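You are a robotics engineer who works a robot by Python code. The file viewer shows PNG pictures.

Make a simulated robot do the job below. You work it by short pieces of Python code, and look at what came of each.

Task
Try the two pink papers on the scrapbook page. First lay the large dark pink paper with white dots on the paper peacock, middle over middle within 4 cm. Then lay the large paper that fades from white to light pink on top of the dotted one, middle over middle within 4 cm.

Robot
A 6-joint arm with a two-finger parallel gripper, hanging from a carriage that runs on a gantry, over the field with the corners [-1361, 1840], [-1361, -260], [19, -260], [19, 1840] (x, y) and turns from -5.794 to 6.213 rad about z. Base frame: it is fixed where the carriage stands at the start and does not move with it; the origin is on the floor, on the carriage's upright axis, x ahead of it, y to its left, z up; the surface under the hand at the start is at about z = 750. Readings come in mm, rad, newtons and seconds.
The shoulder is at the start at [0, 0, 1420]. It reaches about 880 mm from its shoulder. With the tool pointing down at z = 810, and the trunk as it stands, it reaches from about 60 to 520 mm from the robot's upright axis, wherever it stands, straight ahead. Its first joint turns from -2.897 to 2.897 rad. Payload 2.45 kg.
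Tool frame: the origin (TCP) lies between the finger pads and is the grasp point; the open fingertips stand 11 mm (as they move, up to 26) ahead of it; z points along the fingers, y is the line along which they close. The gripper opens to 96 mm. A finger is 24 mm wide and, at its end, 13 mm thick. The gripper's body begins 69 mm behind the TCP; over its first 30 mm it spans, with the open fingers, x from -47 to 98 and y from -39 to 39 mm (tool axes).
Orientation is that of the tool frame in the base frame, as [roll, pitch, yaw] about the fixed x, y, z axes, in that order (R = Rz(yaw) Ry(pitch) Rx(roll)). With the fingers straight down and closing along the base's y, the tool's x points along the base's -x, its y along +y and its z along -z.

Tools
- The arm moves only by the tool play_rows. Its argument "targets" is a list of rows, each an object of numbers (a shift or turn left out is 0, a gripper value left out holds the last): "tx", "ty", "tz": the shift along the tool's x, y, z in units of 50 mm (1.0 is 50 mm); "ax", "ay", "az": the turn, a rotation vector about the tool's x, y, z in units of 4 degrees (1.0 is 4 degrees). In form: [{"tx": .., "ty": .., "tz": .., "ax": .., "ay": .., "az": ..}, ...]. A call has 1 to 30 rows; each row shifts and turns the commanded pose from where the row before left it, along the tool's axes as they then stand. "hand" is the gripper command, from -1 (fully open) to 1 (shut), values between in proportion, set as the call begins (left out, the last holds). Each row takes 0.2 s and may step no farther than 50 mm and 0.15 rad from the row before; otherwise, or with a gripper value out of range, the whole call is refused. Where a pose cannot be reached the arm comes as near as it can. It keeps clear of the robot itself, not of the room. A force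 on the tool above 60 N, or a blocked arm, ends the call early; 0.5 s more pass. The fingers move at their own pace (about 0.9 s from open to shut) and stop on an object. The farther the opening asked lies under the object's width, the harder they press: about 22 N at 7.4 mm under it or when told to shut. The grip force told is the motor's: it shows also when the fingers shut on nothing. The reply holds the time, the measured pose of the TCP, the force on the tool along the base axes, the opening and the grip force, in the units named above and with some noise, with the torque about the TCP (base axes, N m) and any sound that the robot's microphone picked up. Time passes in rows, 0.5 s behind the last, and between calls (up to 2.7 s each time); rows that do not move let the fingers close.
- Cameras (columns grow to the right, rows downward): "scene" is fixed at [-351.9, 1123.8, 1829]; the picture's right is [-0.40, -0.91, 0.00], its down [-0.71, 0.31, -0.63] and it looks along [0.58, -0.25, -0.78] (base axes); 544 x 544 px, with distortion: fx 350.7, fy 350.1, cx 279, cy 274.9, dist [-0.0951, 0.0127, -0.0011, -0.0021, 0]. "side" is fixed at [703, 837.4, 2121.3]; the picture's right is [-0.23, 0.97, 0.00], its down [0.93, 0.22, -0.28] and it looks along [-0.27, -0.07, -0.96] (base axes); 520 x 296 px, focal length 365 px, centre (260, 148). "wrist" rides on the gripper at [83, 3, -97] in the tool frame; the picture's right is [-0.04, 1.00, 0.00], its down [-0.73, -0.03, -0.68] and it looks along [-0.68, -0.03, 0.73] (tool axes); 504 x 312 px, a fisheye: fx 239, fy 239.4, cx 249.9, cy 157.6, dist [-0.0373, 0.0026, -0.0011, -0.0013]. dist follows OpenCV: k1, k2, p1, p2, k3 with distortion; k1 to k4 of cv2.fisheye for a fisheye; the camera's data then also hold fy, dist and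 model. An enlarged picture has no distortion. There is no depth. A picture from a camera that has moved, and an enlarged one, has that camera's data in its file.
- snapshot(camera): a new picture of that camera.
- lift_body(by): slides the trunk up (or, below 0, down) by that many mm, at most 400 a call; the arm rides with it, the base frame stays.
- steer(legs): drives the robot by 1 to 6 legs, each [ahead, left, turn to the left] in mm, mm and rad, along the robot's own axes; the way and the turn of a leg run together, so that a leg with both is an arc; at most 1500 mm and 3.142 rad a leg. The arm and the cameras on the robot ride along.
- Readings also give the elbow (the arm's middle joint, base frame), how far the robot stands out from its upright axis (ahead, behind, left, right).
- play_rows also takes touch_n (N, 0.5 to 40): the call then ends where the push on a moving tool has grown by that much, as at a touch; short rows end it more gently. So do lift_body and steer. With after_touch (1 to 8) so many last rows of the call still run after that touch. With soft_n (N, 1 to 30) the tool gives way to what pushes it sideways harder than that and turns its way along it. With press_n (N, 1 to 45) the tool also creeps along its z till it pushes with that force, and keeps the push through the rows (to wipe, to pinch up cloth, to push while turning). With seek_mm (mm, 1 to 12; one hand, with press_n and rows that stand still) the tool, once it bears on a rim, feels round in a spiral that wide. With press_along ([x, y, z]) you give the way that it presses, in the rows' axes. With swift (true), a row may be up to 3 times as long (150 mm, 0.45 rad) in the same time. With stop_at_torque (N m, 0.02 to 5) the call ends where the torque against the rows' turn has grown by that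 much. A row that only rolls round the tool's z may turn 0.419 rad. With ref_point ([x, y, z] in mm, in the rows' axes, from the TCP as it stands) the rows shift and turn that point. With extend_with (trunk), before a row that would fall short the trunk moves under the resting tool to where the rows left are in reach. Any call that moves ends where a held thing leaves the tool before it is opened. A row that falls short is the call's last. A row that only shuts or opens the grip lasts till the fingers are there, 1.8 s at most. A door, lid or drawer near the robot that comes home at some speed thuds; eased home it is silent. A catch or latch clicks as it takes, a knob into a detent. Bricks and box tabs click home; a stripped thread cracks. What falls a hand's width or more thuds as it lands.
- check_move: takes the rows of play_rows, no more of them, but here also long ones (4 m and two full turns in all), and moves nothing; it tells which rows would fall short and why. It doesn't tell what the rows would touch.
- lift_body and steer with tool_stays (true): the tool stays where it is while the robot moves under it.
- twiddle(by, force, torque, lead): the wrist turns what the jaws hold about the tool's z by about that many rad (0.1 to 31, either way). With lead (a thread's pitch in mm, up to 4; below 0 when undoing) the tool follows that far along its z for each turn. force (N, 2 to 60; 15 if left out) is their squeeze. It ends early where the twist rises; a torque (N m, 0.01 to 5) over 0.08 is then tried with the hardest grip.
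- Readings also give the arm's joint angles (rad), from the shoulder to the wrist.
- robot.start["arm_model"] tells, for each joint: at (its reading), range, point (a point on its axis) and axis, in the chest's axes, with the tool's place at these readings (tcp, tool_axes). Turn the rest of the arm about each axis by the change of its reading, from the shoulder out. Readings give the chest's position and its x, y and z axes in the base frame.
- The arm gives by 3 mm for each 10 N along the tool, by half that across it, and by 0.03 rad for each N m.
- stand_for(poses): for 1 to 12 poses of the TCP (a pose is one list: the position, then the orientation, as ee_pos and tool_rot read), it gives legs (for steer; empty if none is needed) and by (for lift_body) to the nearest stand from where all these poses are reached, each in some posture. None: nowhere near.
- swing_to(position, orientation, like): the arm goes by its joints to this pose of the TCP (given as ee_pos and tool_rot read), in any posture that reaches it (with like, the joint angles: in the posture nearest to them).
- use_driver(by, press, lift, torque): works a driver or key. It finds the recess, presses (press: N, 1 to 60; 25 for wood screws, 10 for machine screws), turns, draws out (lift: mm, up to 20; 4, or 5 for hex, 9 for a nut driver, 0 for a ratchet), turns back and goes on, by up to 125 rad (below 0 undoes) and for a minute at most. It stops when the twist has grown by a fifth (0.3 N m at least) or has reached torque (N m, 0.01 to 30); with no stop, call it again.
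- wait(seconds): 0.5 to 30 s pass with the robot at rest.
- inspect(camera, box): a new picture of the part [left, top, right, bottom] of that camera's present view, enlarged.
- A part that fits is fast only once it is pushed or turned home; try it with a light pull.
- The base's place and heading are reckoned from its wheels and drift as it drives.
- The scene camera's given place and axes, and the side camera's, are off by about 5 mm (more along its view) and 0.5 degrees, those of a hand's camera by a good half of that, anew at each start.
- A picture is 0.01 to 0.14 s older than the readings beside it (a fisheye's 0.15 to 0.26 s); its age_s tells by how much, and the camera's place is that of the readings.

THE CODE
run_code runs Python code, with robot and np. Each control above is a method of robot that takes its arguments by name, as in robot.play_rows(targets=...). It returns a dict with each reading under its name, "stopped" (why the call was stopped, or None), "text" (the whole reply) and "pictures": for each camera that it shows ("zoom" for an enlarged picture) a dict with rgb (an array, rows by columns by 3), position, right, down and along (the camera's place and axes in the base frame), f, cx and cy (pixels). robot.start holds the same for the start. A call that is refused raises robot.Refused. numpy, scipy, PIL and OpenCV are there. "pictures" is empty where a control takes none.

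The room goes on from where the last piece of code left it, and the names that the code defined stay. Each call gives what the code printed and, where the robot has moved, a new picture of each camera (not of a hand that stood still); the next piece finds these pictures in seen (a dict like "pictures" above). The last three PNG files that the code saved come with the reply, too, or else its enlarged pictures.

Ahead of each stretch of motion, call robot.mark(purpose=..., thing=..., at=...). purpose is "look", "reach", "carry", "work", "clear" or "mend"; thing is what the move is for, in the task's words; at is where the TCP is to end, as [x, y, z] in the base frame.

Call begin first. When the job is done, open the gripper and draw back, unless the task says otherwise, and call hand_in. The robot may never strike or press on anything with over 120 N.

Request:
begin()

```text
The code runs in /workdir/runs/start0.
time: 0.0
ee_pos: [458.3, 261.1, 1026.0]
tool_rot: [-3.141, 0.0, -3.14]
contact_force: [-0.1, 0.6, 0.4]
ft_torque: [0.01, 0.0, 0.0]
width: 95.9
grasp_force: 0.1
joint angles: [-0.518, 0.625, 0.0, 1.375, 0.0, -2.0, 0.518]
elbow: [205.4, 118.8, 1153.2]
trunk travel left (down, up): [-454.0, 148.0]
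robot x, y, heading: [2.3, -0.5, 0.001]
stands out: [511.0, 96.0, 331.0, 94.0]
chest position: [-0.3, -0.0, 1419.9]
chest axes: [[1.0, 0.0, 0.0], [0.0, 1.0, 0.0], [0.0, 0.0, 1.0]]
at 0 s; pictures: scene, wrist, side
```

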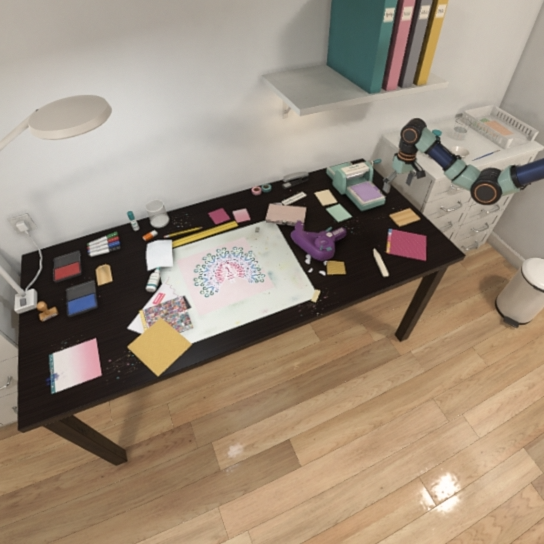

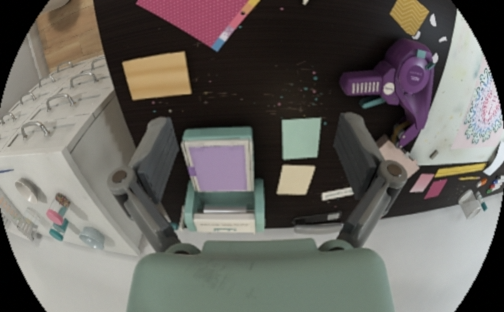

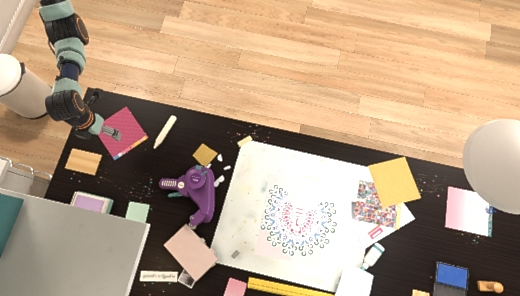

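```python
import cv2, json
from PIL import Image
print({k:v for k,v in robot.start.items() if k not in('pictures','text')})
for k,p in robot.start['pictures'].items():
    print(k,{a:b for a,b in p.items() if a!='rgb'})
Z={}
def insp(name,cam,box):
    r=robot.inspect(camera=cam,box=box); p=r['pictures']['zoom']; Z[name]=p
    Image.fromarray(p['rgb']).save(name+'.png'); print(name,p['rgb'].shape,{a:b for a,b in p.items() if a!='rgb'})
    return p
insp('sc_dot','scene',[365,200,455,290]);insp('sc_fade','scene',[30,320,120,410]);insp('sc_pea','scene',[175,220,285,330])
```

```text
{'stopped': None, 'time': 0.0, 'ee_pos': [458.3, 261.1, 1026.0], 'tool_rot': [-3.141, 0.0, -3.14], 'contact_force': [-0.1, 0.6, 0.4], 'ft_torque': [0.01, 0.0, 0.0], 'width': 95.9, 'grasp_force': 0.1, 'joint angles': [-0.518, 0.625, 0.0, 1.375, 0.0, -2.0, 0.518], 'elbow': [205.4, 118.8, 1153.2], 'trunk travel left (down, up)': [-454.0, 148.0], 'robot x, y, heading': [2.3, -0.5, 0.001], 'stands out': [511.0, 96.0, 331.0, 94.0], 'chest position': [-0.3, -0.0, 1419.9], 'chest axes': [[1.0, 0.0, 0.0], [0.0, 1.0, 0.0], [0.0, 0.0, 1.0]], 'arm_model': {'at': [-0.51836, 0.62483, 0.0, 1.37497, 0.0, -1.99962, 0.51836], 'range': [[-2.86234, 2.86234], [-1.15192, 2.16421], [0.0, 0.0], [0.03491, 2.56563], [-2.86234, 2.86234], [-2.00713, 0.95993], [-3.00197, 3.00197]], 'point': [[0.0, 0.0, 100.9], [0.0, 0.0, 0.0], [54.0, 30.8, -86.1], [205.5, 117.2, -265.8], [295.6, 168.6, -258.5], [458.8, 261.7, -172.5], [458.9, 261.7, -242.5]], 'axis': [[0.0, 0.0, -1.0], [0.4955, -0.8686, 0.0], [0.0, 0.0, 0.0], [0.4955, -0.8686, 0.0], [0.7899, 0.4506, 0.4159], [0.4955, -0.8686, 0.0], [0.0002, 0.0, -1.0]], 'slides': [False, False, False, False, False, False, False], 'tcp': [458.9, 261.7, -394.1], 'tool_axes': [[-1.0, -0.0001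, -0.0002], [-0.0001, 1.0, 0.0], [0.0002, 0.0, -1.0]]}}
scene {'position': array([-351.9, 1123.8, 1829. ]), 'right': array([-0.4039, -0.9148,  0.    ]), 'down': array([-0.711 ,  0.3139, -0.6292]), 'along': array([ 0.5756, -0.2541, -0.7772]), 'f': 350.7, 'cx': 279.0, 'cy': 274.9, 'fy': 350.1, 'dist': array([-0.0951,  0.0127, -0.0011, -0.0021,  0.    ]), 'model': 'radial', 'age_s': 0.098}
wrist {'position': array([ 375.1,  265.6, 1124.3]), 'right': array([4.180e-02, 9.991e-01, 5.000e-04]), 'down': array([ 0.734 , -0.031 ,  0.6785]), 'along': array([ 0.6779, -0.0279, -0.7346]), 'f': 239.0, 'cx': 249.9, 'cy': 157.6, 'fy': 239.4, 'dist': array([-0.0373,  0.0026, -0.0011, -0.0013]), 'model': 'fisheye', 'age_s': 0.225}
side {'position': array([ 703. ,  837.4, 2121.3]), 'right': array([-0.2312,  0.9729,  0.    ]), 'down': array([ 0.9336,  0.2219, -0.2812]), 'along': array([-0.2736, -0.065 , -0.9596]), 'f': 364.9, 'cx': 260.0, 'cy': 148.0, 'age_s': 0.09}
sc_dot (544, 544, 3) {'position': array([-351.9, 1123.8, 1829. ]), 'right': array([-0.4039, -0.9148,  0.    ]), 'down': array([-0.711 ,  0.3139, -0.6292]), 'along': array([ 0.5756, -0.2541, -0.7772]), 'f': 2006.6, 'cx': -496.2, 'cy': 448.4, 'age_s': 0.098}
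sc_fade (544, 544, 3) {'position': array([-351.9, 1123.8, 1829. ]), 'right': array([-0.4039, -0.9148,  0.    ]), 'down': array([-0.711 ,  0.3139, -0.6292]), 'along': array([ 0.5756, -0.2541, -0.7772]), 'f': 1859.2, 'cx': 1403.0, 'cy': -233.4, 'age_s': 0.098}
sc_pea (544, 544, 3) {'position': array([-351.9, 1123.8, 1829. ]), 'right': array([-0.4039, -0.9148,  0.    ]), 'down': array([-0.711 ,  0.3139, -0.6292]), 'along': array([ 0.5756, -0.2541, -0.7772]), 'f': 1714.6, 'cx': 513.7, 'cy': 271.0, 'age_s': 0.098}
at 0 s; pictures: sc_dot.png, sc_fade.png, sc_pea.png
```

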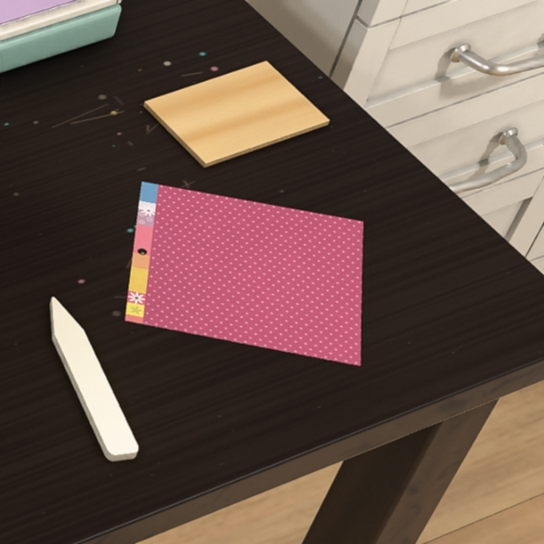

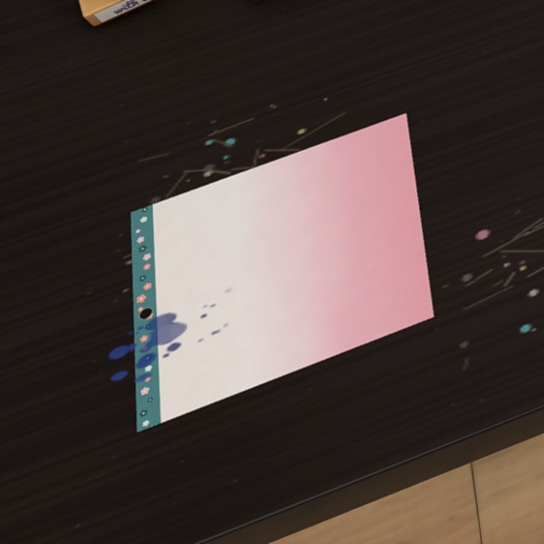

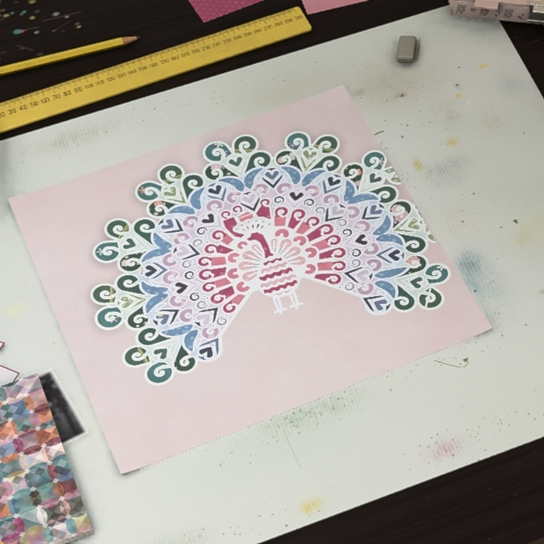

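```python
insp('si_dot','side',[75,80,195,190]);insp('si_fade','side',[410,150,520,260]);insp('si_pea','side',[230,160,360,290])
```

```text
si_dot (296, 520, 3) {'position': array([ 703. ,  837.4, 2121.3]), 'right': array([-0.2312,  0.9729,  0.    ]), 'down': array([ 0.9336,  0.2219, -0.2812]), 'along': array([-0.2736, -0.065 , -0.9596]), 'f': 981.8, 'cx': 596.4, 'cy': 183.0, 'age_s': 0.09}
si_fade (296, 520, 3) {'position': array([ 703. ,  837.4, 2121.3]), 'right': array([-0.2312,  0.9729,  0.    ]), 'down': array([ 0.9336,  0.2219, -0.2812]), 'along': array([-0.2736, -0.065 , -0.9596]), 'f': 981.8, 'cx': -179.6, 'cy': -5.4, 'age_s': 0.09}
si_pea (296, 520, 3) {'position': array([ 703. ,  837.4, 2121.3]), 'right': array([-0.2312,  0.9729,  0.    ]), 'down': array([ 0.9336,  0.2219, -0.2812]), 'along': array([-0.2736, -0.065 , -0.9596]), 'f': 830.8, 'cx': 180.3, 'cy': -27.3, 'age_s': 0.09}
at 0 s; pictures: si_dot.png, si_fade.png, si_pea.png
```

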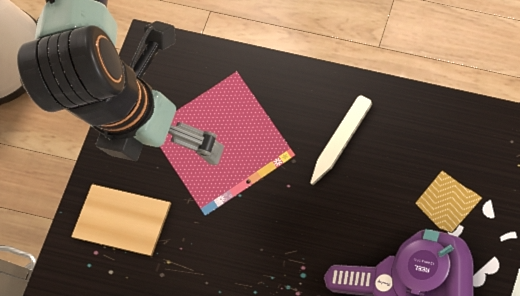

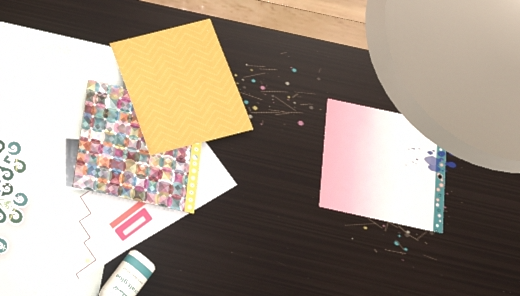

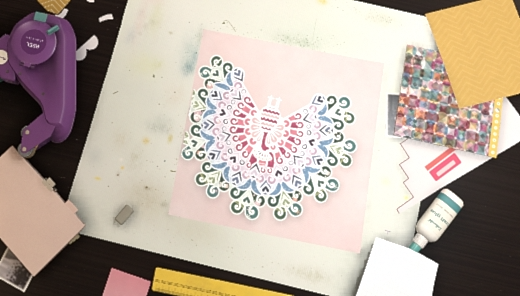

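```python
def ray(p,uv):
    uv=np.array(uv,float).reshape(-1,1,2)
    K=np.array([[p['f'],0,p['cx']],[0,p.get('fy',p['f']),p['cy']],[0,0,1]])
    if p.get('model')=='fisheye': n=cv2.fisheye.undistortPoints(uv,K,np.array(p['dist']))
    elif 'dist' in p: n=cv2.undistortPointsIter(uv,K,np.array(p['dist']),None,None,(3,50,1e-9))
    else: n=cv2.undistortPoints(uv,K,None)
    n=n.reshape(-1,2)
    d=n[:,:1]*p['right']+n[:,1:]*p['down']+p['along']
    return d/np.linalg.norm(d,axis=1,keepdims=True)
def onz(p,uv,z=750):
    d=ray(p,uv); t=(z-p['position'][2])/d[:,2]; return p['position']+d*t[:,None]
def proj(p,P):
    P=np.array(P,float).reshape(-1,3)-p['position']
    c=np.stack([P@p['right'],P@p['down'],P@p['along']],1)
    fx,fy=p['f'],p.get('fy',p['f'])
    if p.get('model')=='fisheye':
        r=np.hypot(c[:,0],c[:,1])+1e-9; th=np.arctan2(r,c[:,2]);k=p['dist']
        td=th*(1+k[0]*th**2+k[1]*th**4+k[2]*th**6+k[3]*th**8); td=np.where(th>1.5,9,td)
        x=td*c[:,0]/r;y=td*c[:,1]/r
    else:
        x=c[:,0]/c[:,2];y=c[:,1]/c[:,2]
        if 'dist' in p:
            k1,k2,p1,p2,k3=p['dist'];r2=x*x+y*y;g=1+k1*r2+k2*r2**2+k3*r2**3
            x,y=x*g+2*p1*x*y+p2*(r2+2*x*x),y*g+p1*(r2+2*y*y)+2*p2*x*y
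    return np.stack([fx*x+p['cx'],fy*y+p['cy']],1)
def tri(*obs):
    A=np.zeros((3,3));b=np.zeros(3);L=[]
    for p,uv in obs:
        d=ray(p,uv)[0];M=np.eye(3)-np.outer(d,d);A+=M;b+=M@p['position'];L.append((M,p['position']))
    X=np.linalg.solve(A,b);return X.round(1),[round(float(np.linalg.norm(M@(X-o))),1) for M,o in L]
def top(p,x0,x1,y0,y1,s=1,z=750,grid=50):
    # picture up = +x, picture left = +y
    xs=np.arange(x1,x0,-1/s);ys=np.arange(y1,y0,-1/s)
    X,Y=np.meshgrid(xs,ys,indexing='ij')
    uv=proj(p,np.stack([X.ravel(),Y.ravel(),np.full(X.size,z)],1)).astype(np.float32).reshape(*X.shape,2)
    im=cv2.remap(p['rgb'],uv[...,0]-.5,uv[...,1]-.5,cv2.INTER_CUBIC)
    if grid:
        ov=im.copy()
        for x in range(int(np.ceil(x0/grid))*grid,int(x1),grid):
            r=int((x1-x)*s);cv2.line(ov,(0,r),(im.shape[1],r),(0,255,255),1);cv2.putText(im,str(x),(0,r),0,.4,(0,255,0),1);cv2.putText(ov,str(x),(0,r),0,.4,(0,255,0),1)
        for y in range(int(np.ceil(y0/grid))*grid,int(y1),grid):
            c=int((y1-y)*s);cv2.line(ov,(c,0),(c,im.shape[0]),(0,255,255),1);cv2.putText(im,str(y),(c,12),0,.4,(0,255,0),1);cv2.putText(ov,str(y),(c,12),0,.4,(0,255,0),1)
        im=cv2.addWeighted(im,.7,ov,.3,0)
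    return im
def save(n,im): Image.fromarray(im).save(n+'.png')
np.set_printoptions(suppress=True,precision=3,linewidth=160)
for a,b in [((142,181),(205,215.5)),((125,321),(295.5,156)),((361,366),(238,70.5))]: print('dot',tri((Z['sc_dot'],a),(Z['si_dot'],b)))
print(onz(Z['sc_dot'],[(142,181),(125,321),(361,366),(363.5,221)]))
print(onz(Z['si_dot'],[(205,215.5),(295.5,156),(238,70.5)]))
for a,b in [((131,212),(443,233)),((407,113),(319,207)),((434,317),(328,99))]: print('fade',tri((Z['sc_fade'],a),(Z['si_fade'],b)))
print(onz(Z['sc_fade'],[(131,212),(407,113),(434,317),(137,433)]))
print(onz(Z['si_fade'],[(443,233),(319,207),(328,99)]))
for a,b in [((8,199),(360,252)),((343,85),(169,214)),((493,330),(205,31))]: print('page',tri((Z['sc_pea'],a),(Z['si_pea'],b)))
print('edge',onz(Z['si_dot'],[(134,19),(519,101)]),onz(Z['si_fade'],[(140,0),(365,49)]),onz(Z['sc_dot'],[(70,543),(543,361)]),onz(Z['sc_fade'],[(200,543),(543,405)]))
P0=robot.start['pictures']
save('top_scene',top(P0['scene'],100,950,-50,1800,.8,grid=100));save('top_side',top(P0['side'],100,950,-50,1800,.8,grid=100))
```

```text
dot (array([490.8, 209. , 750.8]), [1.7, 1.7])
dot (array([374.2, 306.2, 749. ]), [1.1, 1.1])
dot (array([266.7, 181.2, 753.6]), [0.9, 0.9])
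[[491.389 210.489 750.   ]
 [373.583 308.267 750.   ]
 [268.843 179.184 750.   ]
 [386.59   81.927 750.   ]]
[[489.959 206.873 750.   ]
 [373.933 305.407 750.   ]
 [265.045 178.531 750.   ]]
fade (array([ 444.1, 1646.7,  746.1]), [1.1, 1.1])
fade (array([ 447.9, 1481. ,  744.4]), [0.1, 0.1])
fade (array([ 294.8, 1478.5,  746.7]), [0.1, 0.1])
[[ 440.667 1643.54   750.   ]
 [ 443.695 1479.019  750.   ]
 [ 292.748 1477.259  750.   ]
 [ 289.203 1641.748  750.   ]]
[[ 444.828 1645.651  750.   ]
 [ 448.96  1478.526  750.   ]
 [ 295.757 1477.1    750.   ]]
page (array([ 690.6, 1125.8,  748.1]), [1.7, 1.7])
page (array([704.5, 821.2, 747.7]), [2.1, 2.1])
page (array([401.4, 808.9, 746.7]), [0.3, 0.3])
edge [[221.182  -4.459 750.   ]
 [214.684 602.679 750.   ]] [[ 212.594 1198.254  750.   ]
 [ 210.666 1522.161  750.   ]] [[220.605 458.599 750.   ]
 [219.972  56.68  750.   ]] [[ 208.408 1610.314  750.   ]
 [ 211.136 1424.539  750.   ]]
at 0 s; pictures: top_scene.png, top_side.png
```

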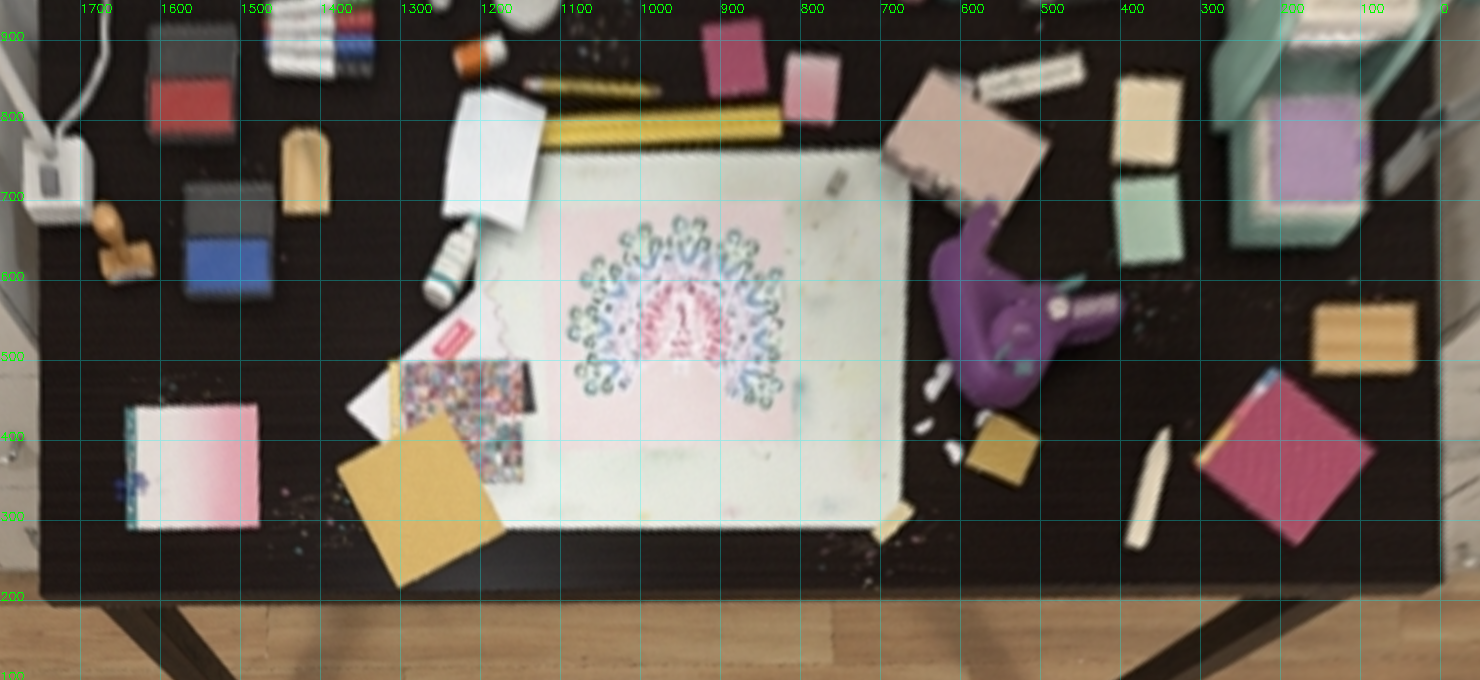

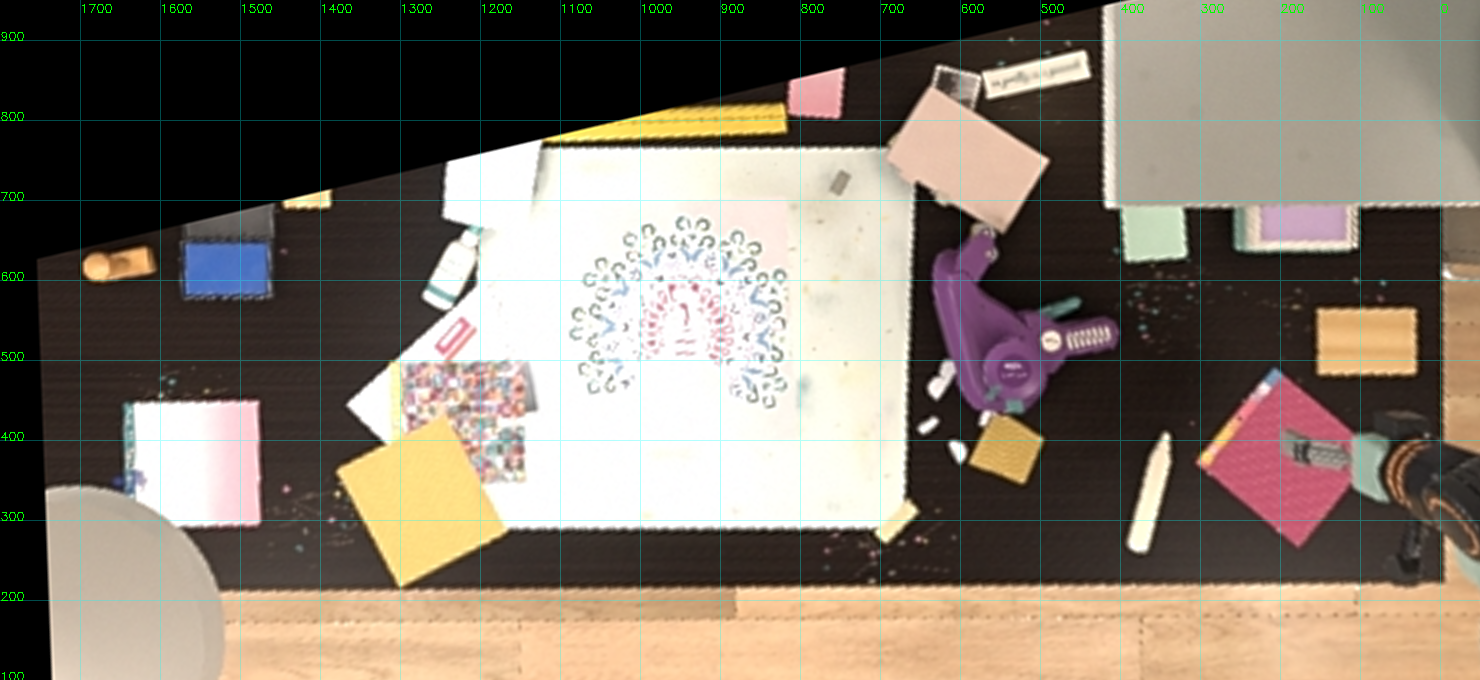

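```python
insp('sc_grip','scene',[365,110,455,200]);insp('sc_lamp','scene',[0,70,180,250]);insp('wr_all','wrist',[100,0,400,260])
print('lamp',tri((P0['scene'],(70,113)),(P0['side'],(508,166))))
from scipy.spatial.transform import Rotation as Rot
from scipy.optimize import least_squares
AM=robot.start['arm_model']
def fk(q):
    R=np.eye(3);t=np.zeros(3);pts=[]
    for i in range(7):
        a=np.array(AM['axis'][i]);p=np.array(AM['point'][i]);pts.append(R@p+t)
        if np.linalg.norm(a)<.5: continue
        Ri=Rot.from_rotvec(a/np.linalg.norm(a)*(q[i]-AM['at'][i])).as_matrix()
        t=t+R@(p-Ri@p);R=R@Ri
    return R@np.array(AM['tcp'])+t,R@np.array(AM['tool_axes']).T,np.array(pts)
IDX=[0,1,3,4,5,6]
def ik(P,Rt,chest,head,q0):
    Rc=Rot.from_euler('z',head).as_matrix();Pl=Rc.T@(np.array(P)-chest);Rl=Rc.T@Rt
    def full(x):
        q=np.zeros(7);q[IDX]=x;return q
    def f(x):
        p,R,_=fk(full(x));return np.r_[p-Pl,200*Rot.from_matrix(R@Rl.T).as_rotvec(),0.3*(x-np.array(q0)[IDX])]
    rg=np.array(AM['range'])[IDX]
    s=least_squares(f,np.clip(np.array(q0)[IDX],rg[:,0]+1e-4,rg[:,1]-1e-4),bounds=(rg[:,0],rg[:,1]))
    q=full(s.x);return q,np.linalg.norm(s.fun[:6]),fk(q)[2]@Rc.T+chest
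RD=np.diag([-1.,1,-1])
def Rdown(yaw): return Rot.from_euler('z',yaw,degrees=True).as_matrix()@RD
def Rtool(pitch,roll,yaw=0):  # pitch: degrees below level, fingers toward +x; roll about the tool's z
    return Rot.from_euler('z',yaw,degrees=True).as_matrix()@Rot.from_euler('y',-(90-pitch),degrees=True).as_matrix()@RD@Rot.from_euler('z',roll,degrees=True).as_matrix()
print(Rtool(0,90),Rtool(0,-90))
for ch in ([-150,194,1270],[-170,194,1250],[-130,194,1290]):
    ch=np.array(ch,float);q=np.array(AM['at']);print(ch)
    for P,R in [([390,190,770],Rdown(-40)),([262,194,770],Rdown(0)),([200,194,800],Rtool(45,-45)),([140,194,752],Rtool(0,-90)),([186,194,752],Rtool(0,-90)),([186,194,860],Rtool(0,-90)),([495,194,790],Rtool(18,-90)),([480,194,775],Rtool(25,-90))]:
        q,e,pts=ik(P,R,ch,-.518,q);print(P,q,round(e,1),'elbow',pts[3].round(),'wrist',pts[5].round())
```

```text
sc_grip (544, 544, 3) {'position': array([-351.9, 1123.8, 1829. ]), 'right': array([-0.404, -0.915,  0.   ]), 'down': array([-0.711,  0.314, -0.629]), 'along': array([ 0.576, -0.254, -0.777]), 'f': 1943.8, 'cx': -482.3, 'cy': 962.1, 'age_s': 0.098}
sc_lamp (544, 544, 3) {'position': array([-351.9, 1123.8, 1829. ]), 'right': array([-0.404, -0.915,  0.   ]), 'down': array([-0.711,  0.314, -0.629]), 'along': array([ 0.576, -0.254, -0.777]), 'f': 927.9, 'cx': 807.5, 'cy': 602.5, 'age_s': 0.098}
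wr_all (504, 504, 3) {'position': array([ 375.1,  265.6, 1124.3]), 'right': array([0.042, 0.999, 0.001]), 'down': array([ 0.734, -0.031,  0.678]), 'along': array([ 0.678, -0.028, -0.735]), 'f': 266.7, 'cx': 251.6, 'cy': 310.3, 'age_s': 0.225}
lamp (array([ 457. , 1232.5, 1500.9]), [7.0, 7.0])
[[-0.  0.  1.]
 [ 1.  0.  0.]
 [-0.  1. -0.]] [[-0. -0.  1.]
 [-1.  0.  0.]
 [-0. -1. -0.]]
[-150.  194. 1270.]
[390, 190, 770] [-0.511  0.615  0.     1.041  0.    -1.657  0.691] 0.0 elbow [  84.  192. 1002.] wrist [390. 190. 992.]
[262, 194, 770] [-0.518  0.217  0.     1.669  0.    -1.886  0.   ] 0.0 elbow [-38. 194. 932.] wrist [262. 194. 992.]
[200, 194, 800] [-0.518 -0.422  0.     2.192 -0.    -0.985 -0.785] 0.0 elbow [-262.  194.  932.] wrist [ 43. 194. 957.]
[140, 194, 752] [-0.519 -0.576  0.     1.548  0.002  0.598 -1.573] 0.0 elbow [-312.  194.  953.] wrist [-82. 194. 752.]
[186, 194, 752] [-0.519 -0.472  0.     1.508  0.001  0.535 -1.572] 0.0 elbow [-279.  194.  938.] wrist [-36. 194. 752.]
[186, 194, 860] [-0.519 -0.616  0.     1.973  0.003  0.214 -1.574] 0.0 elbow [-325.  194.  960.] wrist [-36. 194. 860.]
[495, 194, 790] [-0.518  0.302  0.     1.109 -0.001 -0.154 -1.57 ] 0.0 elbow [-10. 194. 943.] wrist [284. 194. 858.]
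[480, 194, 775] [-0.518  0.275  0.     1.182 -0.    -0.323 -1.57 ] 0.0 elbow [-19. 194. 939.] wrist [279. 194. 869.]
[-170.  194. 1250.]
[390, 190, 770] [-0.511  0.692  0.     0.968  0.    -1.66   0.691] 0.0 elbow [  84.  192. 1001.] wrist [390. 190. 992.]
[262, 194, 770] [-0.518  0.284  0.     1.641  0.    -1.925  0.   ] 0.0 elbow [-36. 194. 920.] wrist [262. 194. 992.]
[200, 194, 800] [-0.518 -0.354  0.     2.213 -0.    -1.073 -0.785] 0.0 elbow [-259.  194.  905.] wrist [ 43. 194. 957.]
[140, 194, 752] [-0.519 -0.567  0.     1.629  0.002  0.509 -1.572] 0.0 elbow [-329.  194.  932.] wrist [-82. 194. 752.]
[186, 194, 752] [-0.519 -0.458  0.     1.581  0.001  0.448 -1.572] 0.0 elbow [-294.  194.  916.] wrist [-36. 194. 752.]
[186, 194, 860] [-0.519 -0.578  0.     2.025  0.005  0.124 -1.576] 0.0 elbow [-333.  194.  934.] wrist [-36. 194. 860.]
[495, 194, 790] [-0.518  0.353  0.     1.099 -0.001 -0.196 -1.57 ] 0.0 elbow [-13. 194. 931.] wrist [284. 194. 858.]
[480, 194, 775] [-0.518  0.328  0.     1.171 -0.    -0.365 -1.57 ] 0.0 elbow [-21. 194. 927.] wrist [279. 194. 869.]
[-130.  194. 1290.]
[390, 190, 770] [-0.51   0.543  0.     1.101  0.    -1.644  0.691] 0.0 elbow [  84.  192. 1006.] wrist [390. 190. 992.]
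[262, 194, 770] [-0.518  0.151  0.     1.69   0.    -1.841  0.   ] 0.0 elbow [-41. 194. 946.] wrist [262. 194. 992.]
[200, 194, 800] [-0.518 -0.485  0.     2.165 -0.    -0.894 -0.785] 0.0 elbow [-263.  194.  960.] wrist [ 43. 194. 957.]
[140, 194, 752] [-0.52  -0.578  0.     1.458  0.003  0.69  -1.573] 0.0 elbow [-293.  194.  974.] wrist [-82. 194. 752.]
[186, 194, 752] [-0.519 -0.479  0.     1.426  0.002  0.624 -1.572] 0.0 elbow [-261.  194.  959.] wrist [-36. 194. 752.]
[186, 194, 860] [-0.519 -0.648  0.     1.914  0.003  0.305 -1.574] 0.0 elbow [-315.  194.  986.] wrist [-36. 194. 860.]
[495, 194, 790] [-0.518  0.254  0.     1.11  -0.001 -0.107 -1.57 ] 0.0 elbow [ -6. 194. 957.] wrist [284. 194. 858.]
[480, 194, 775] [-0.518  0.226  0.     1.184 -0.    -0.276 -1.57 ] 0.0 elbow [-15. 194. 953.] wrist [279. 194. 869.]
at 0 s; pictures: sc_grip.png, sc_lamp.png, wr_all.png
```

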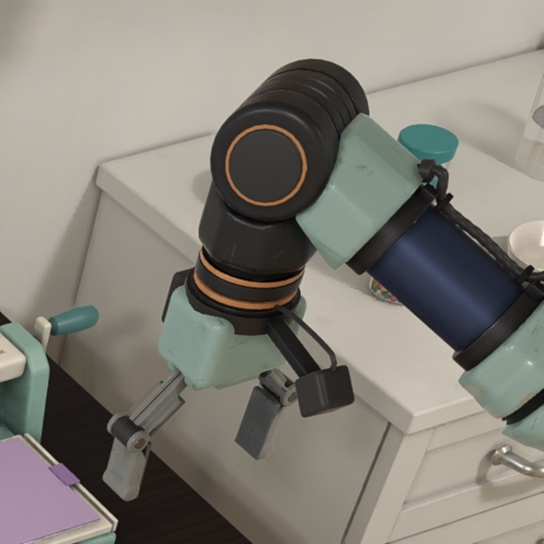

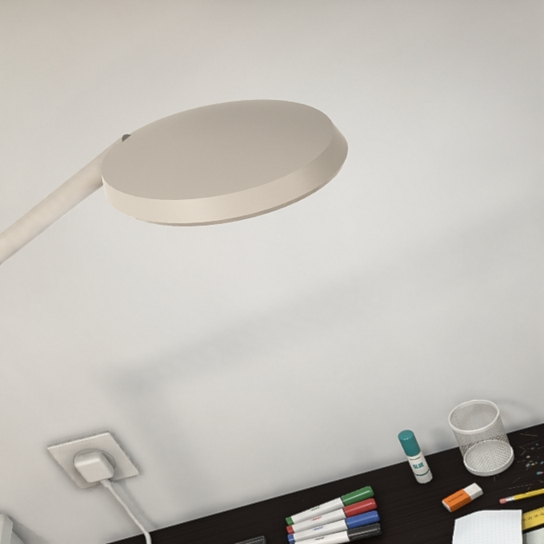

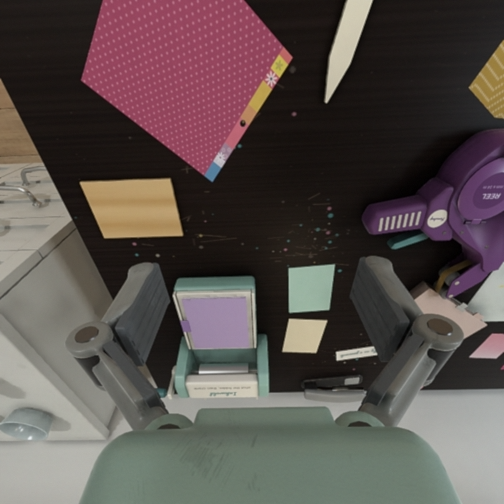

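```python
W=Z['wr_all']
print(onz(W,[(212,182),(294,56),(81,80)]))
for a,b in [((142,181),(212,182)),((125,321),(294,56)),((363.5,221),(81,80))]: print(tri((Z['sc_dot'],a),(W,b)))
# finger shape: points on the finger's face toward the camera (x = tcp-12)
def onx(p,uv,x):
    d=ray(p,uv);t=(x-p['position'][0])/d[:,0];return p['position']+d*t[:,None]
print(onx(W,[(157,263),(138,264),(110,322),(88,338),(67,338),(362,257),(384,258),(438,327),(460,327)],458.3-12)-np.array(robot.start['ee_pos']))
last=robot.start
def show(r):
    global last; last=r
    print({k:r.get(k) for k in ('stopped','time','ee_pos','tool_rot','contact_force','ft_torque','width','grasp_force','joint angles','robot x, y, heading','chest position')})
    for l in r['text'].split('\n'):
        if 'sound' in l.lower() or 'heard' in l.lower(): print(l)
    return r
def cur(): return np.array(last['ee_pos'],float),Rot.from_euler('xyz',last['tool_rot']).as_matrix()
def rows_from(poses,start=None):
    p,R=start or cur();out=[]
    for P,Rn in poses:
        P=np.array(P,float);t=R.T@(P-p)/50;a=np.degrees(Rot.from_matrix(R.T@Rn).as_rotvec())/4
        out.append(dict(zip(('tx','ty','tz','ax','ay','az'),map(float,np.r_[t,a]))));p,R=P,Rn
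    return out
def seg(a,b,n,ease=True):
    (p0,R0),(p1,R1)=a,b;p0=np.array(p0,float);p1=np.array(p1,float);rv=Rot.from_matrix(R0.T@R1).as_rotvec();o=[]
    for i in range(1,n+1):
        s=i/n
        if ease: s=.5*s+.5*(3*s*s-2*s**3)
        o.append((p0+(p1-p0)*s,R0@Rot.from_rotvec(rv*s).as_matrix()))
    return o
def leg_to(x,y,h=None):
    x0,y0,h0=last['robot x, y, heading'];th=0 if h is None else h-h0
    d=np.array([[np.cos(h0),np.sin(h0)],[-np.sin(h0),np.cos(h0)]])@[x-x0,y-y0]
    if abs(th)>1e-4: d=np.linalg.solve(np.array([[np.sin(th),-(1-np.cos(th))],[1-np.cos(th),np.sin(th)]])/th,d)
    return [float(d[0]),float(d[1]),float(th)]
print(leg_to(-145,194,-.518))
```

```text
[[487.485 208.688 750.   ]
 [370.947 309.085 750.   ]
 [380.014  84.17  750.   ]]
(array([489.2, 209.9, 750.3]), [2.1, 2.1])
(array([371.6, 309.3, 752. ]), [0.8, 0.8])
(array([380.4,  89.2, 758.6]), [0.9, 0.9])
[[-12.    -45.843 -15.951]
 [-12.    -55.393 -15.664]
 [-12.    -53.432  25.321]
 [-12.    -58.441  33.361]
 [-12.    -66.45   33.062]
 [-12.     55.367 -14.63 ]
 [-12.     65.362 -13.036]
 [-12.     67.698  32.897]
 [-12.     75.167  33.199]]
[-194.2994170362042, 152.08440597645813, -0.519]
at 0 s; pictures: none, as the robot has not moved
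```

```python
robot.mark(purpose='reach',thing='large dark pink paper with white dots',at=[388,195,772])
show(robot.steer(legs=[leg_to(-142,195,-.518)]))
show(robot.lift_body(by=-150))
```

```text
{'stopped': None, 'time': 2.1, 'ee_pos': [384.9, 186.9, 1026.4], 'tool_rot': [3.141, 0.001, 2.601], 'contact_force': [0.3, -0.2, -0.9], 'ft_torque': [-0.02, -0.01, -0.01], 'width': 95.9, 'grasp_force': 0.0, 'joint angles': [-0.518, 0.625, 0.0, 1.375, 0.0, -2.0, 0.518], 'robot x, y, heading': [-141.9, 196.5, -0.542], 'chest position': [-143.2, 198.4, 1420.3]}
{'stopped': None, 'time': 4.5, 'ee_pos': [383.9, 188.3, 877.9], 'tool_rot': [3.141, 0.001, 2.601], 'contact_force': [0.0, -0.2, -0.9], 'ft_torque': [-0.01, -0.03, -0.01], 'width': 95.9, 'grasp_force': 0.0, 'joint angles': [-0.518, 0.625, 0.0, 1.377, 0.0, -2.0, 0.518], 'robot x, y, heading': [-142.2, 197.0, -0.542], 'chest position': [-144.6, 198.6, 1270.6]}
at 4 s; pictures: scene, wrist, side
```

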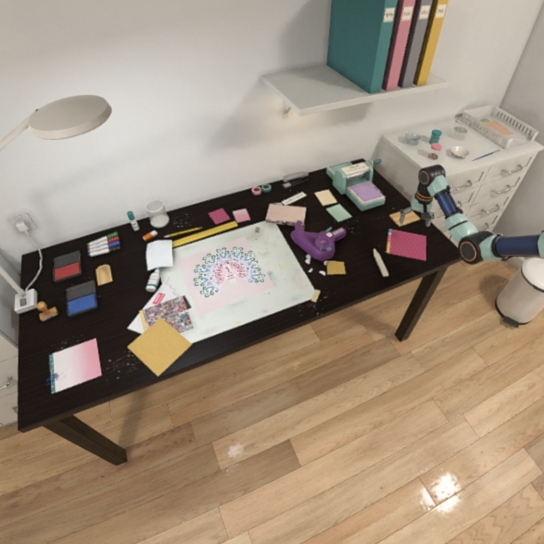

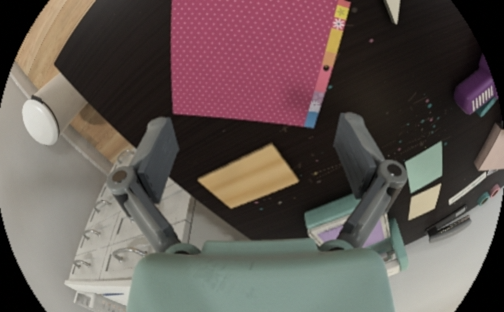

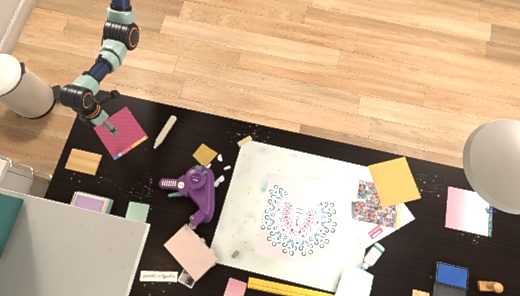

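```python
w=seen['wrist'];print(onz(w,[(314.5,128),(173,113),(351,1),(54,62)]))
save('t',top(w,150,600,-30,420,2))
```

```text
[[490.386 209.369 750.   ]
 [382.401  84.761 750.   ]
 [374.11  307.754 750.   ]
 [221.118   6.38  750.   ]]
at 4 s; pictures: t.png
```

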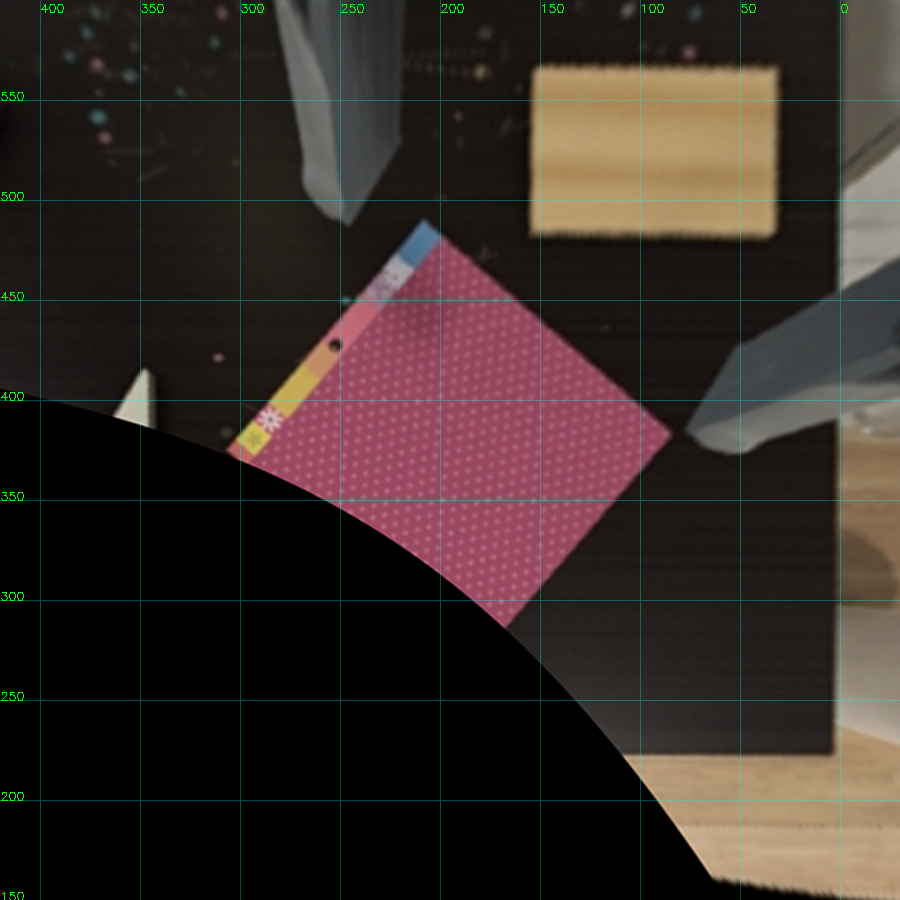

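```python
tg=([387.5,188.5,784],Rdown(-40.7))
show(robot.play_rows(targets=rows_from(seg(cur(),tg,6)),hand=-0.15))
r=show(robot.play_rows(targets=rows_from(seg(cur(),([387.5,188.5,764],tg[1]),13,False)),touch_n=2.5))
```

```text
{'stopped': None, 'time': 6.2, 'ee_pos': [389.1, 188.1, 782.6], 'tool_rot': [-3.14, 0.001, 2.435], 'contact_force': [-0.1, -0.4, 0.3], 'ft_torque': [0.01, 0.01, 0.01], 'width': 55.2, 'grasp_force': 0.0, 'joint angles': [-0.522, 0.585, 0.0, 1.134, -0.002, -1.717, 0.688], 'robot x, y, heading': [-142.2, 197.0, -0.542], 'chest position': [-144.4, 198.6, 1270.6]}
{'stopped': "stopped in row 7: the force on the tool changed by as much as was asked; the commanded pose now lies on the row's line, as far along as the tool got", 'time': 8.2, 'ee_pos': [388.8, 186.8, 774.5], 'tool_rot': [3.142, 0.002, 2.426], 'contact_force': [-1.0, -0.2, -0.4], 'ft_torque': [-0.01, 0.01, 0.02], 'width': 55.2, 'grasp_force': 0.1, 'joint angles': [-0.52, 0.579, 0.0, 1.117, -0.002, -1.696, 0.693], 'robot x, y, heading': [-142.2, 197.0, -0.542], 'chest position': [-144.6, 198.6, 1270.5]}
at 8 s; pictures: scene, wrist, side
```

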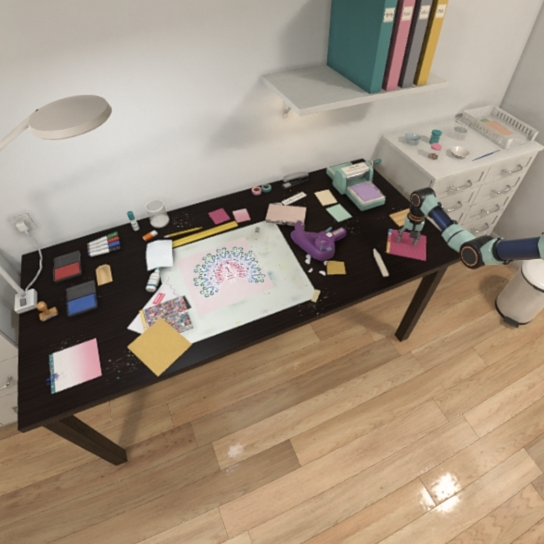

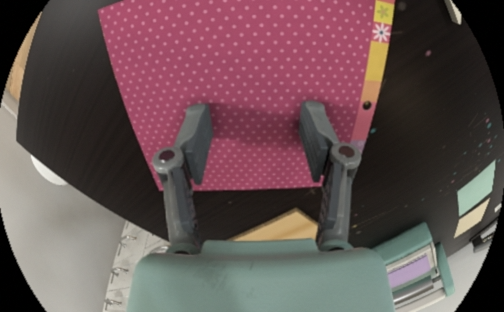

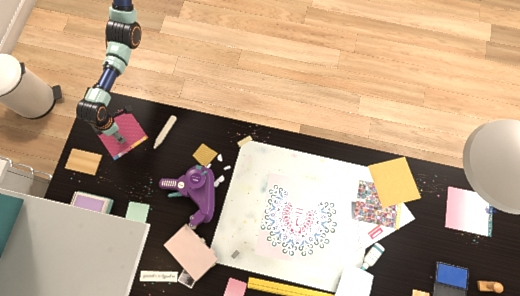

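```python
robot.mark(purpose='work',thing='large dark pink paper with white dots',at=[264,190,773])
p,R=cur()
r=show(robot.play_rows(targets=rows_from(seg((p,R),([305,189,p[2]],Rdown(0)),12)),press_n=5))
```

```text
{'stopped': None, 'time': 11.1, 'ee_pos': [305.9, 189.0, 773.8], 'tool_rot': [3.14, 0.001, -3.137], 'contact_force': [0.8, 0.8, 6.5], 'ft_torque': [-0.09, -0.01, 0.0], 'width': 54.8, 'grasp_force': 0.4, 'joint angles': [-0.518, 0.321, 0.0, 1.532, 0.002, -1.854, -0.026], 'robot x, y, heading': [-142.2, 197.0, -0.542], 'chest position': [-144.1, 198.6, 1270.6]}
at 11 s; pictures: scene, wrist, side
```

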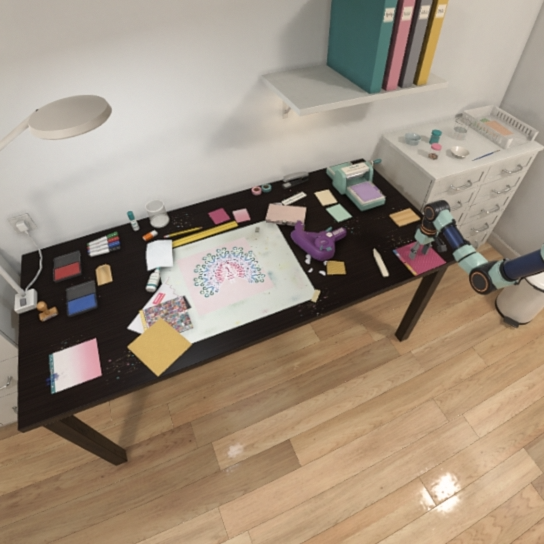

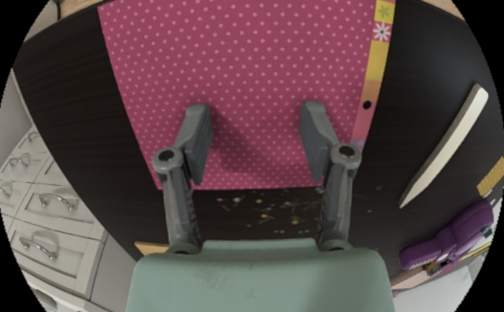

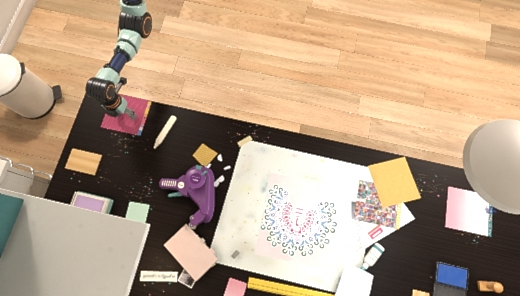

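```python
w=seen['wrist'];print(onz(w,[(98,8),(158,190),(60,19),(425,1),(460,18),(25,41)]))
save('t',top(w,150,450,30,350,2));insp('a','scene',[380,215,470,305]);
```

```text
[[218.85  108.393 750.   ]
 [369.874 108.114 750.   ]
 [214.713  76.085 750.   ]
 [215.563 294.586 750.   ]
 [216.087 330.636 750.   ]
 [215.246  31.516 750.   ]]
a (544, 544, 3) {'position': array([-351.9, 1123.8, 1829. ]), 'right': array([-0.404, -0.915,  0.   ]), 'down': array([-0.711,  0.314, -0.629]), 'along': array([ 0.576, -0.254, -0.777]), 'f': 1989.0, 'cx': -578.9, 'cy': 358.9, 'age_s': 0.1}
at 11 s; pictures: t.png, a.png
```

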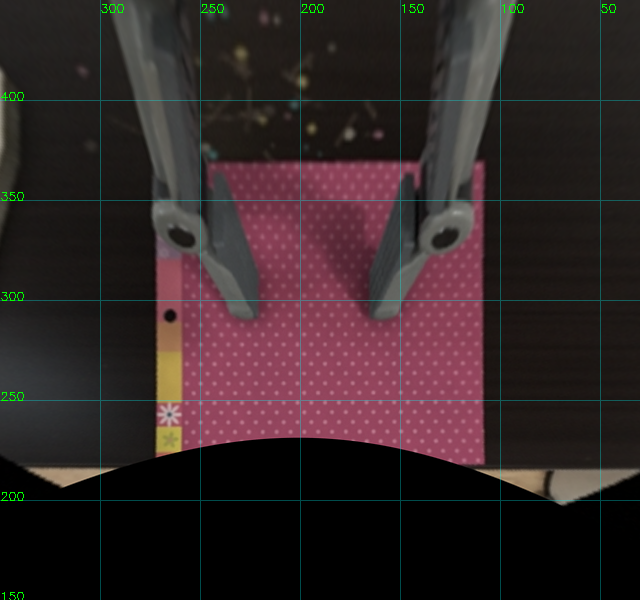

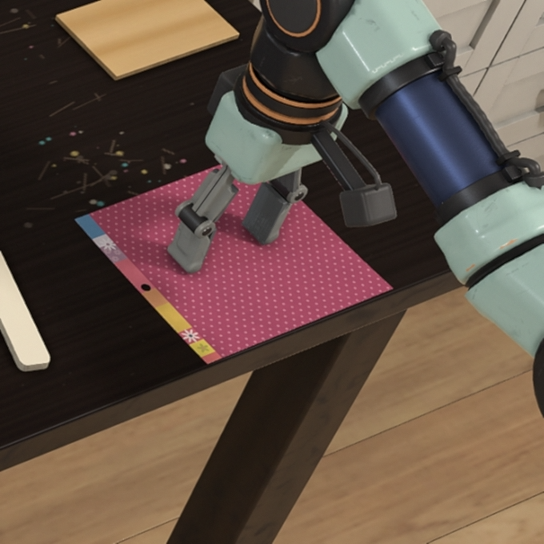

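```python
robot.mark(purpose='work',thing='large dark pink paper with white dots',at=[258,189,774])
p,R=cur()
r=show(robot.play_rows(targets=rows_from(seg((p,R),([258,189,p[2]],Rdown(0)),6)),press_n=5))
robot.mark(purpose='reach',thing='large dark pink paper with white dots',at=[184,189,751])
p,R=cur()
r=show(robot.play_rows(targets=rows_from([(p+[0,0,6],R),(p+[-1,0,18],R),(p+[-8,0,32],R)])))
insp('a','scene',[380,215,470,305]);insp('b','side',[85,65,175,155]);
save('t',top(r['pictures']['wrist'],130,430,30,350,2))
```

```text
{'stopped': None, 'time': 12.7, 'ee_pos': [258.5, 189.6, 774.4], 'tool_rot': [3.14, 0.003, -3.137], 'contact_force': [0.9, 0.0, 5.6], 'ft_torque': [-0.06, -0.02, 0.0], 'width': 54.8, 'grasp_force': 1.0, 'joint angles': [-0.517, 0.187, 0.0, 1.723, 0.002, -1.909, -0.028], 'robot x, y, heading': [-142.2, 197.0, -0.542], 'chest position': [-144.2, 198.6, 1270.6]}
{'stopped': None, 'time': 13.8, 'ee_pos': [247.2, 190.0, 803.3], 'tool_rot': [3.139, -0.001, 3.136], 'contact_force': [0.3, -0.5, 0.1], 'ft_torque': [0.02, -0.02, 0.01], 'width': 54.7, 'grasp_force': 0.0, 'joint angles': [-0.518, 0.185, 0.0, 1.826, 0.003, -2.011, -0.016], 'robot x, y, heading': [-142.2, 197.0, -0.542], 'chest position': [-144.5, 198.6, 1270.6]}
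a (544, 544, 3) {'position': array([-351.9, 1123.8, 1829. ]), 'right': array([-0.404, -0.915,  0.   ]), 'down': array([-0.711,  0.314, -0.629]), 'along': array([ 0.576, -0.254, -0.777]), 'f': 1989.0, 'cx': -578.9, 'cy': 358.9, 'age_s': 0.081}
b (296, 520, 3) {'position': array([ 703. ,  837.4, 2121.3]), 'right': array([-0.231,  0.973,  0.   ]), 'down': array([ 0.934,  0.222, -0.281]), 'along': array([-0.274, -0.065, -0.96 ]), 'f': 1200.0, 'cx': 687.6, 'cy': 273.0, 'age_s': 0.073}
Traceback (most recent call last):
  File "code11", line 8, in <module>
    save('t',top(r['pictures']['wrist'],130,430,30,350,2))
                 ~~~~~~~~~~~~~^^^^^^^^^
KeyError: 'wrist'
at 14 s; pictures: scene, wrist, side, a.png, b.png
```

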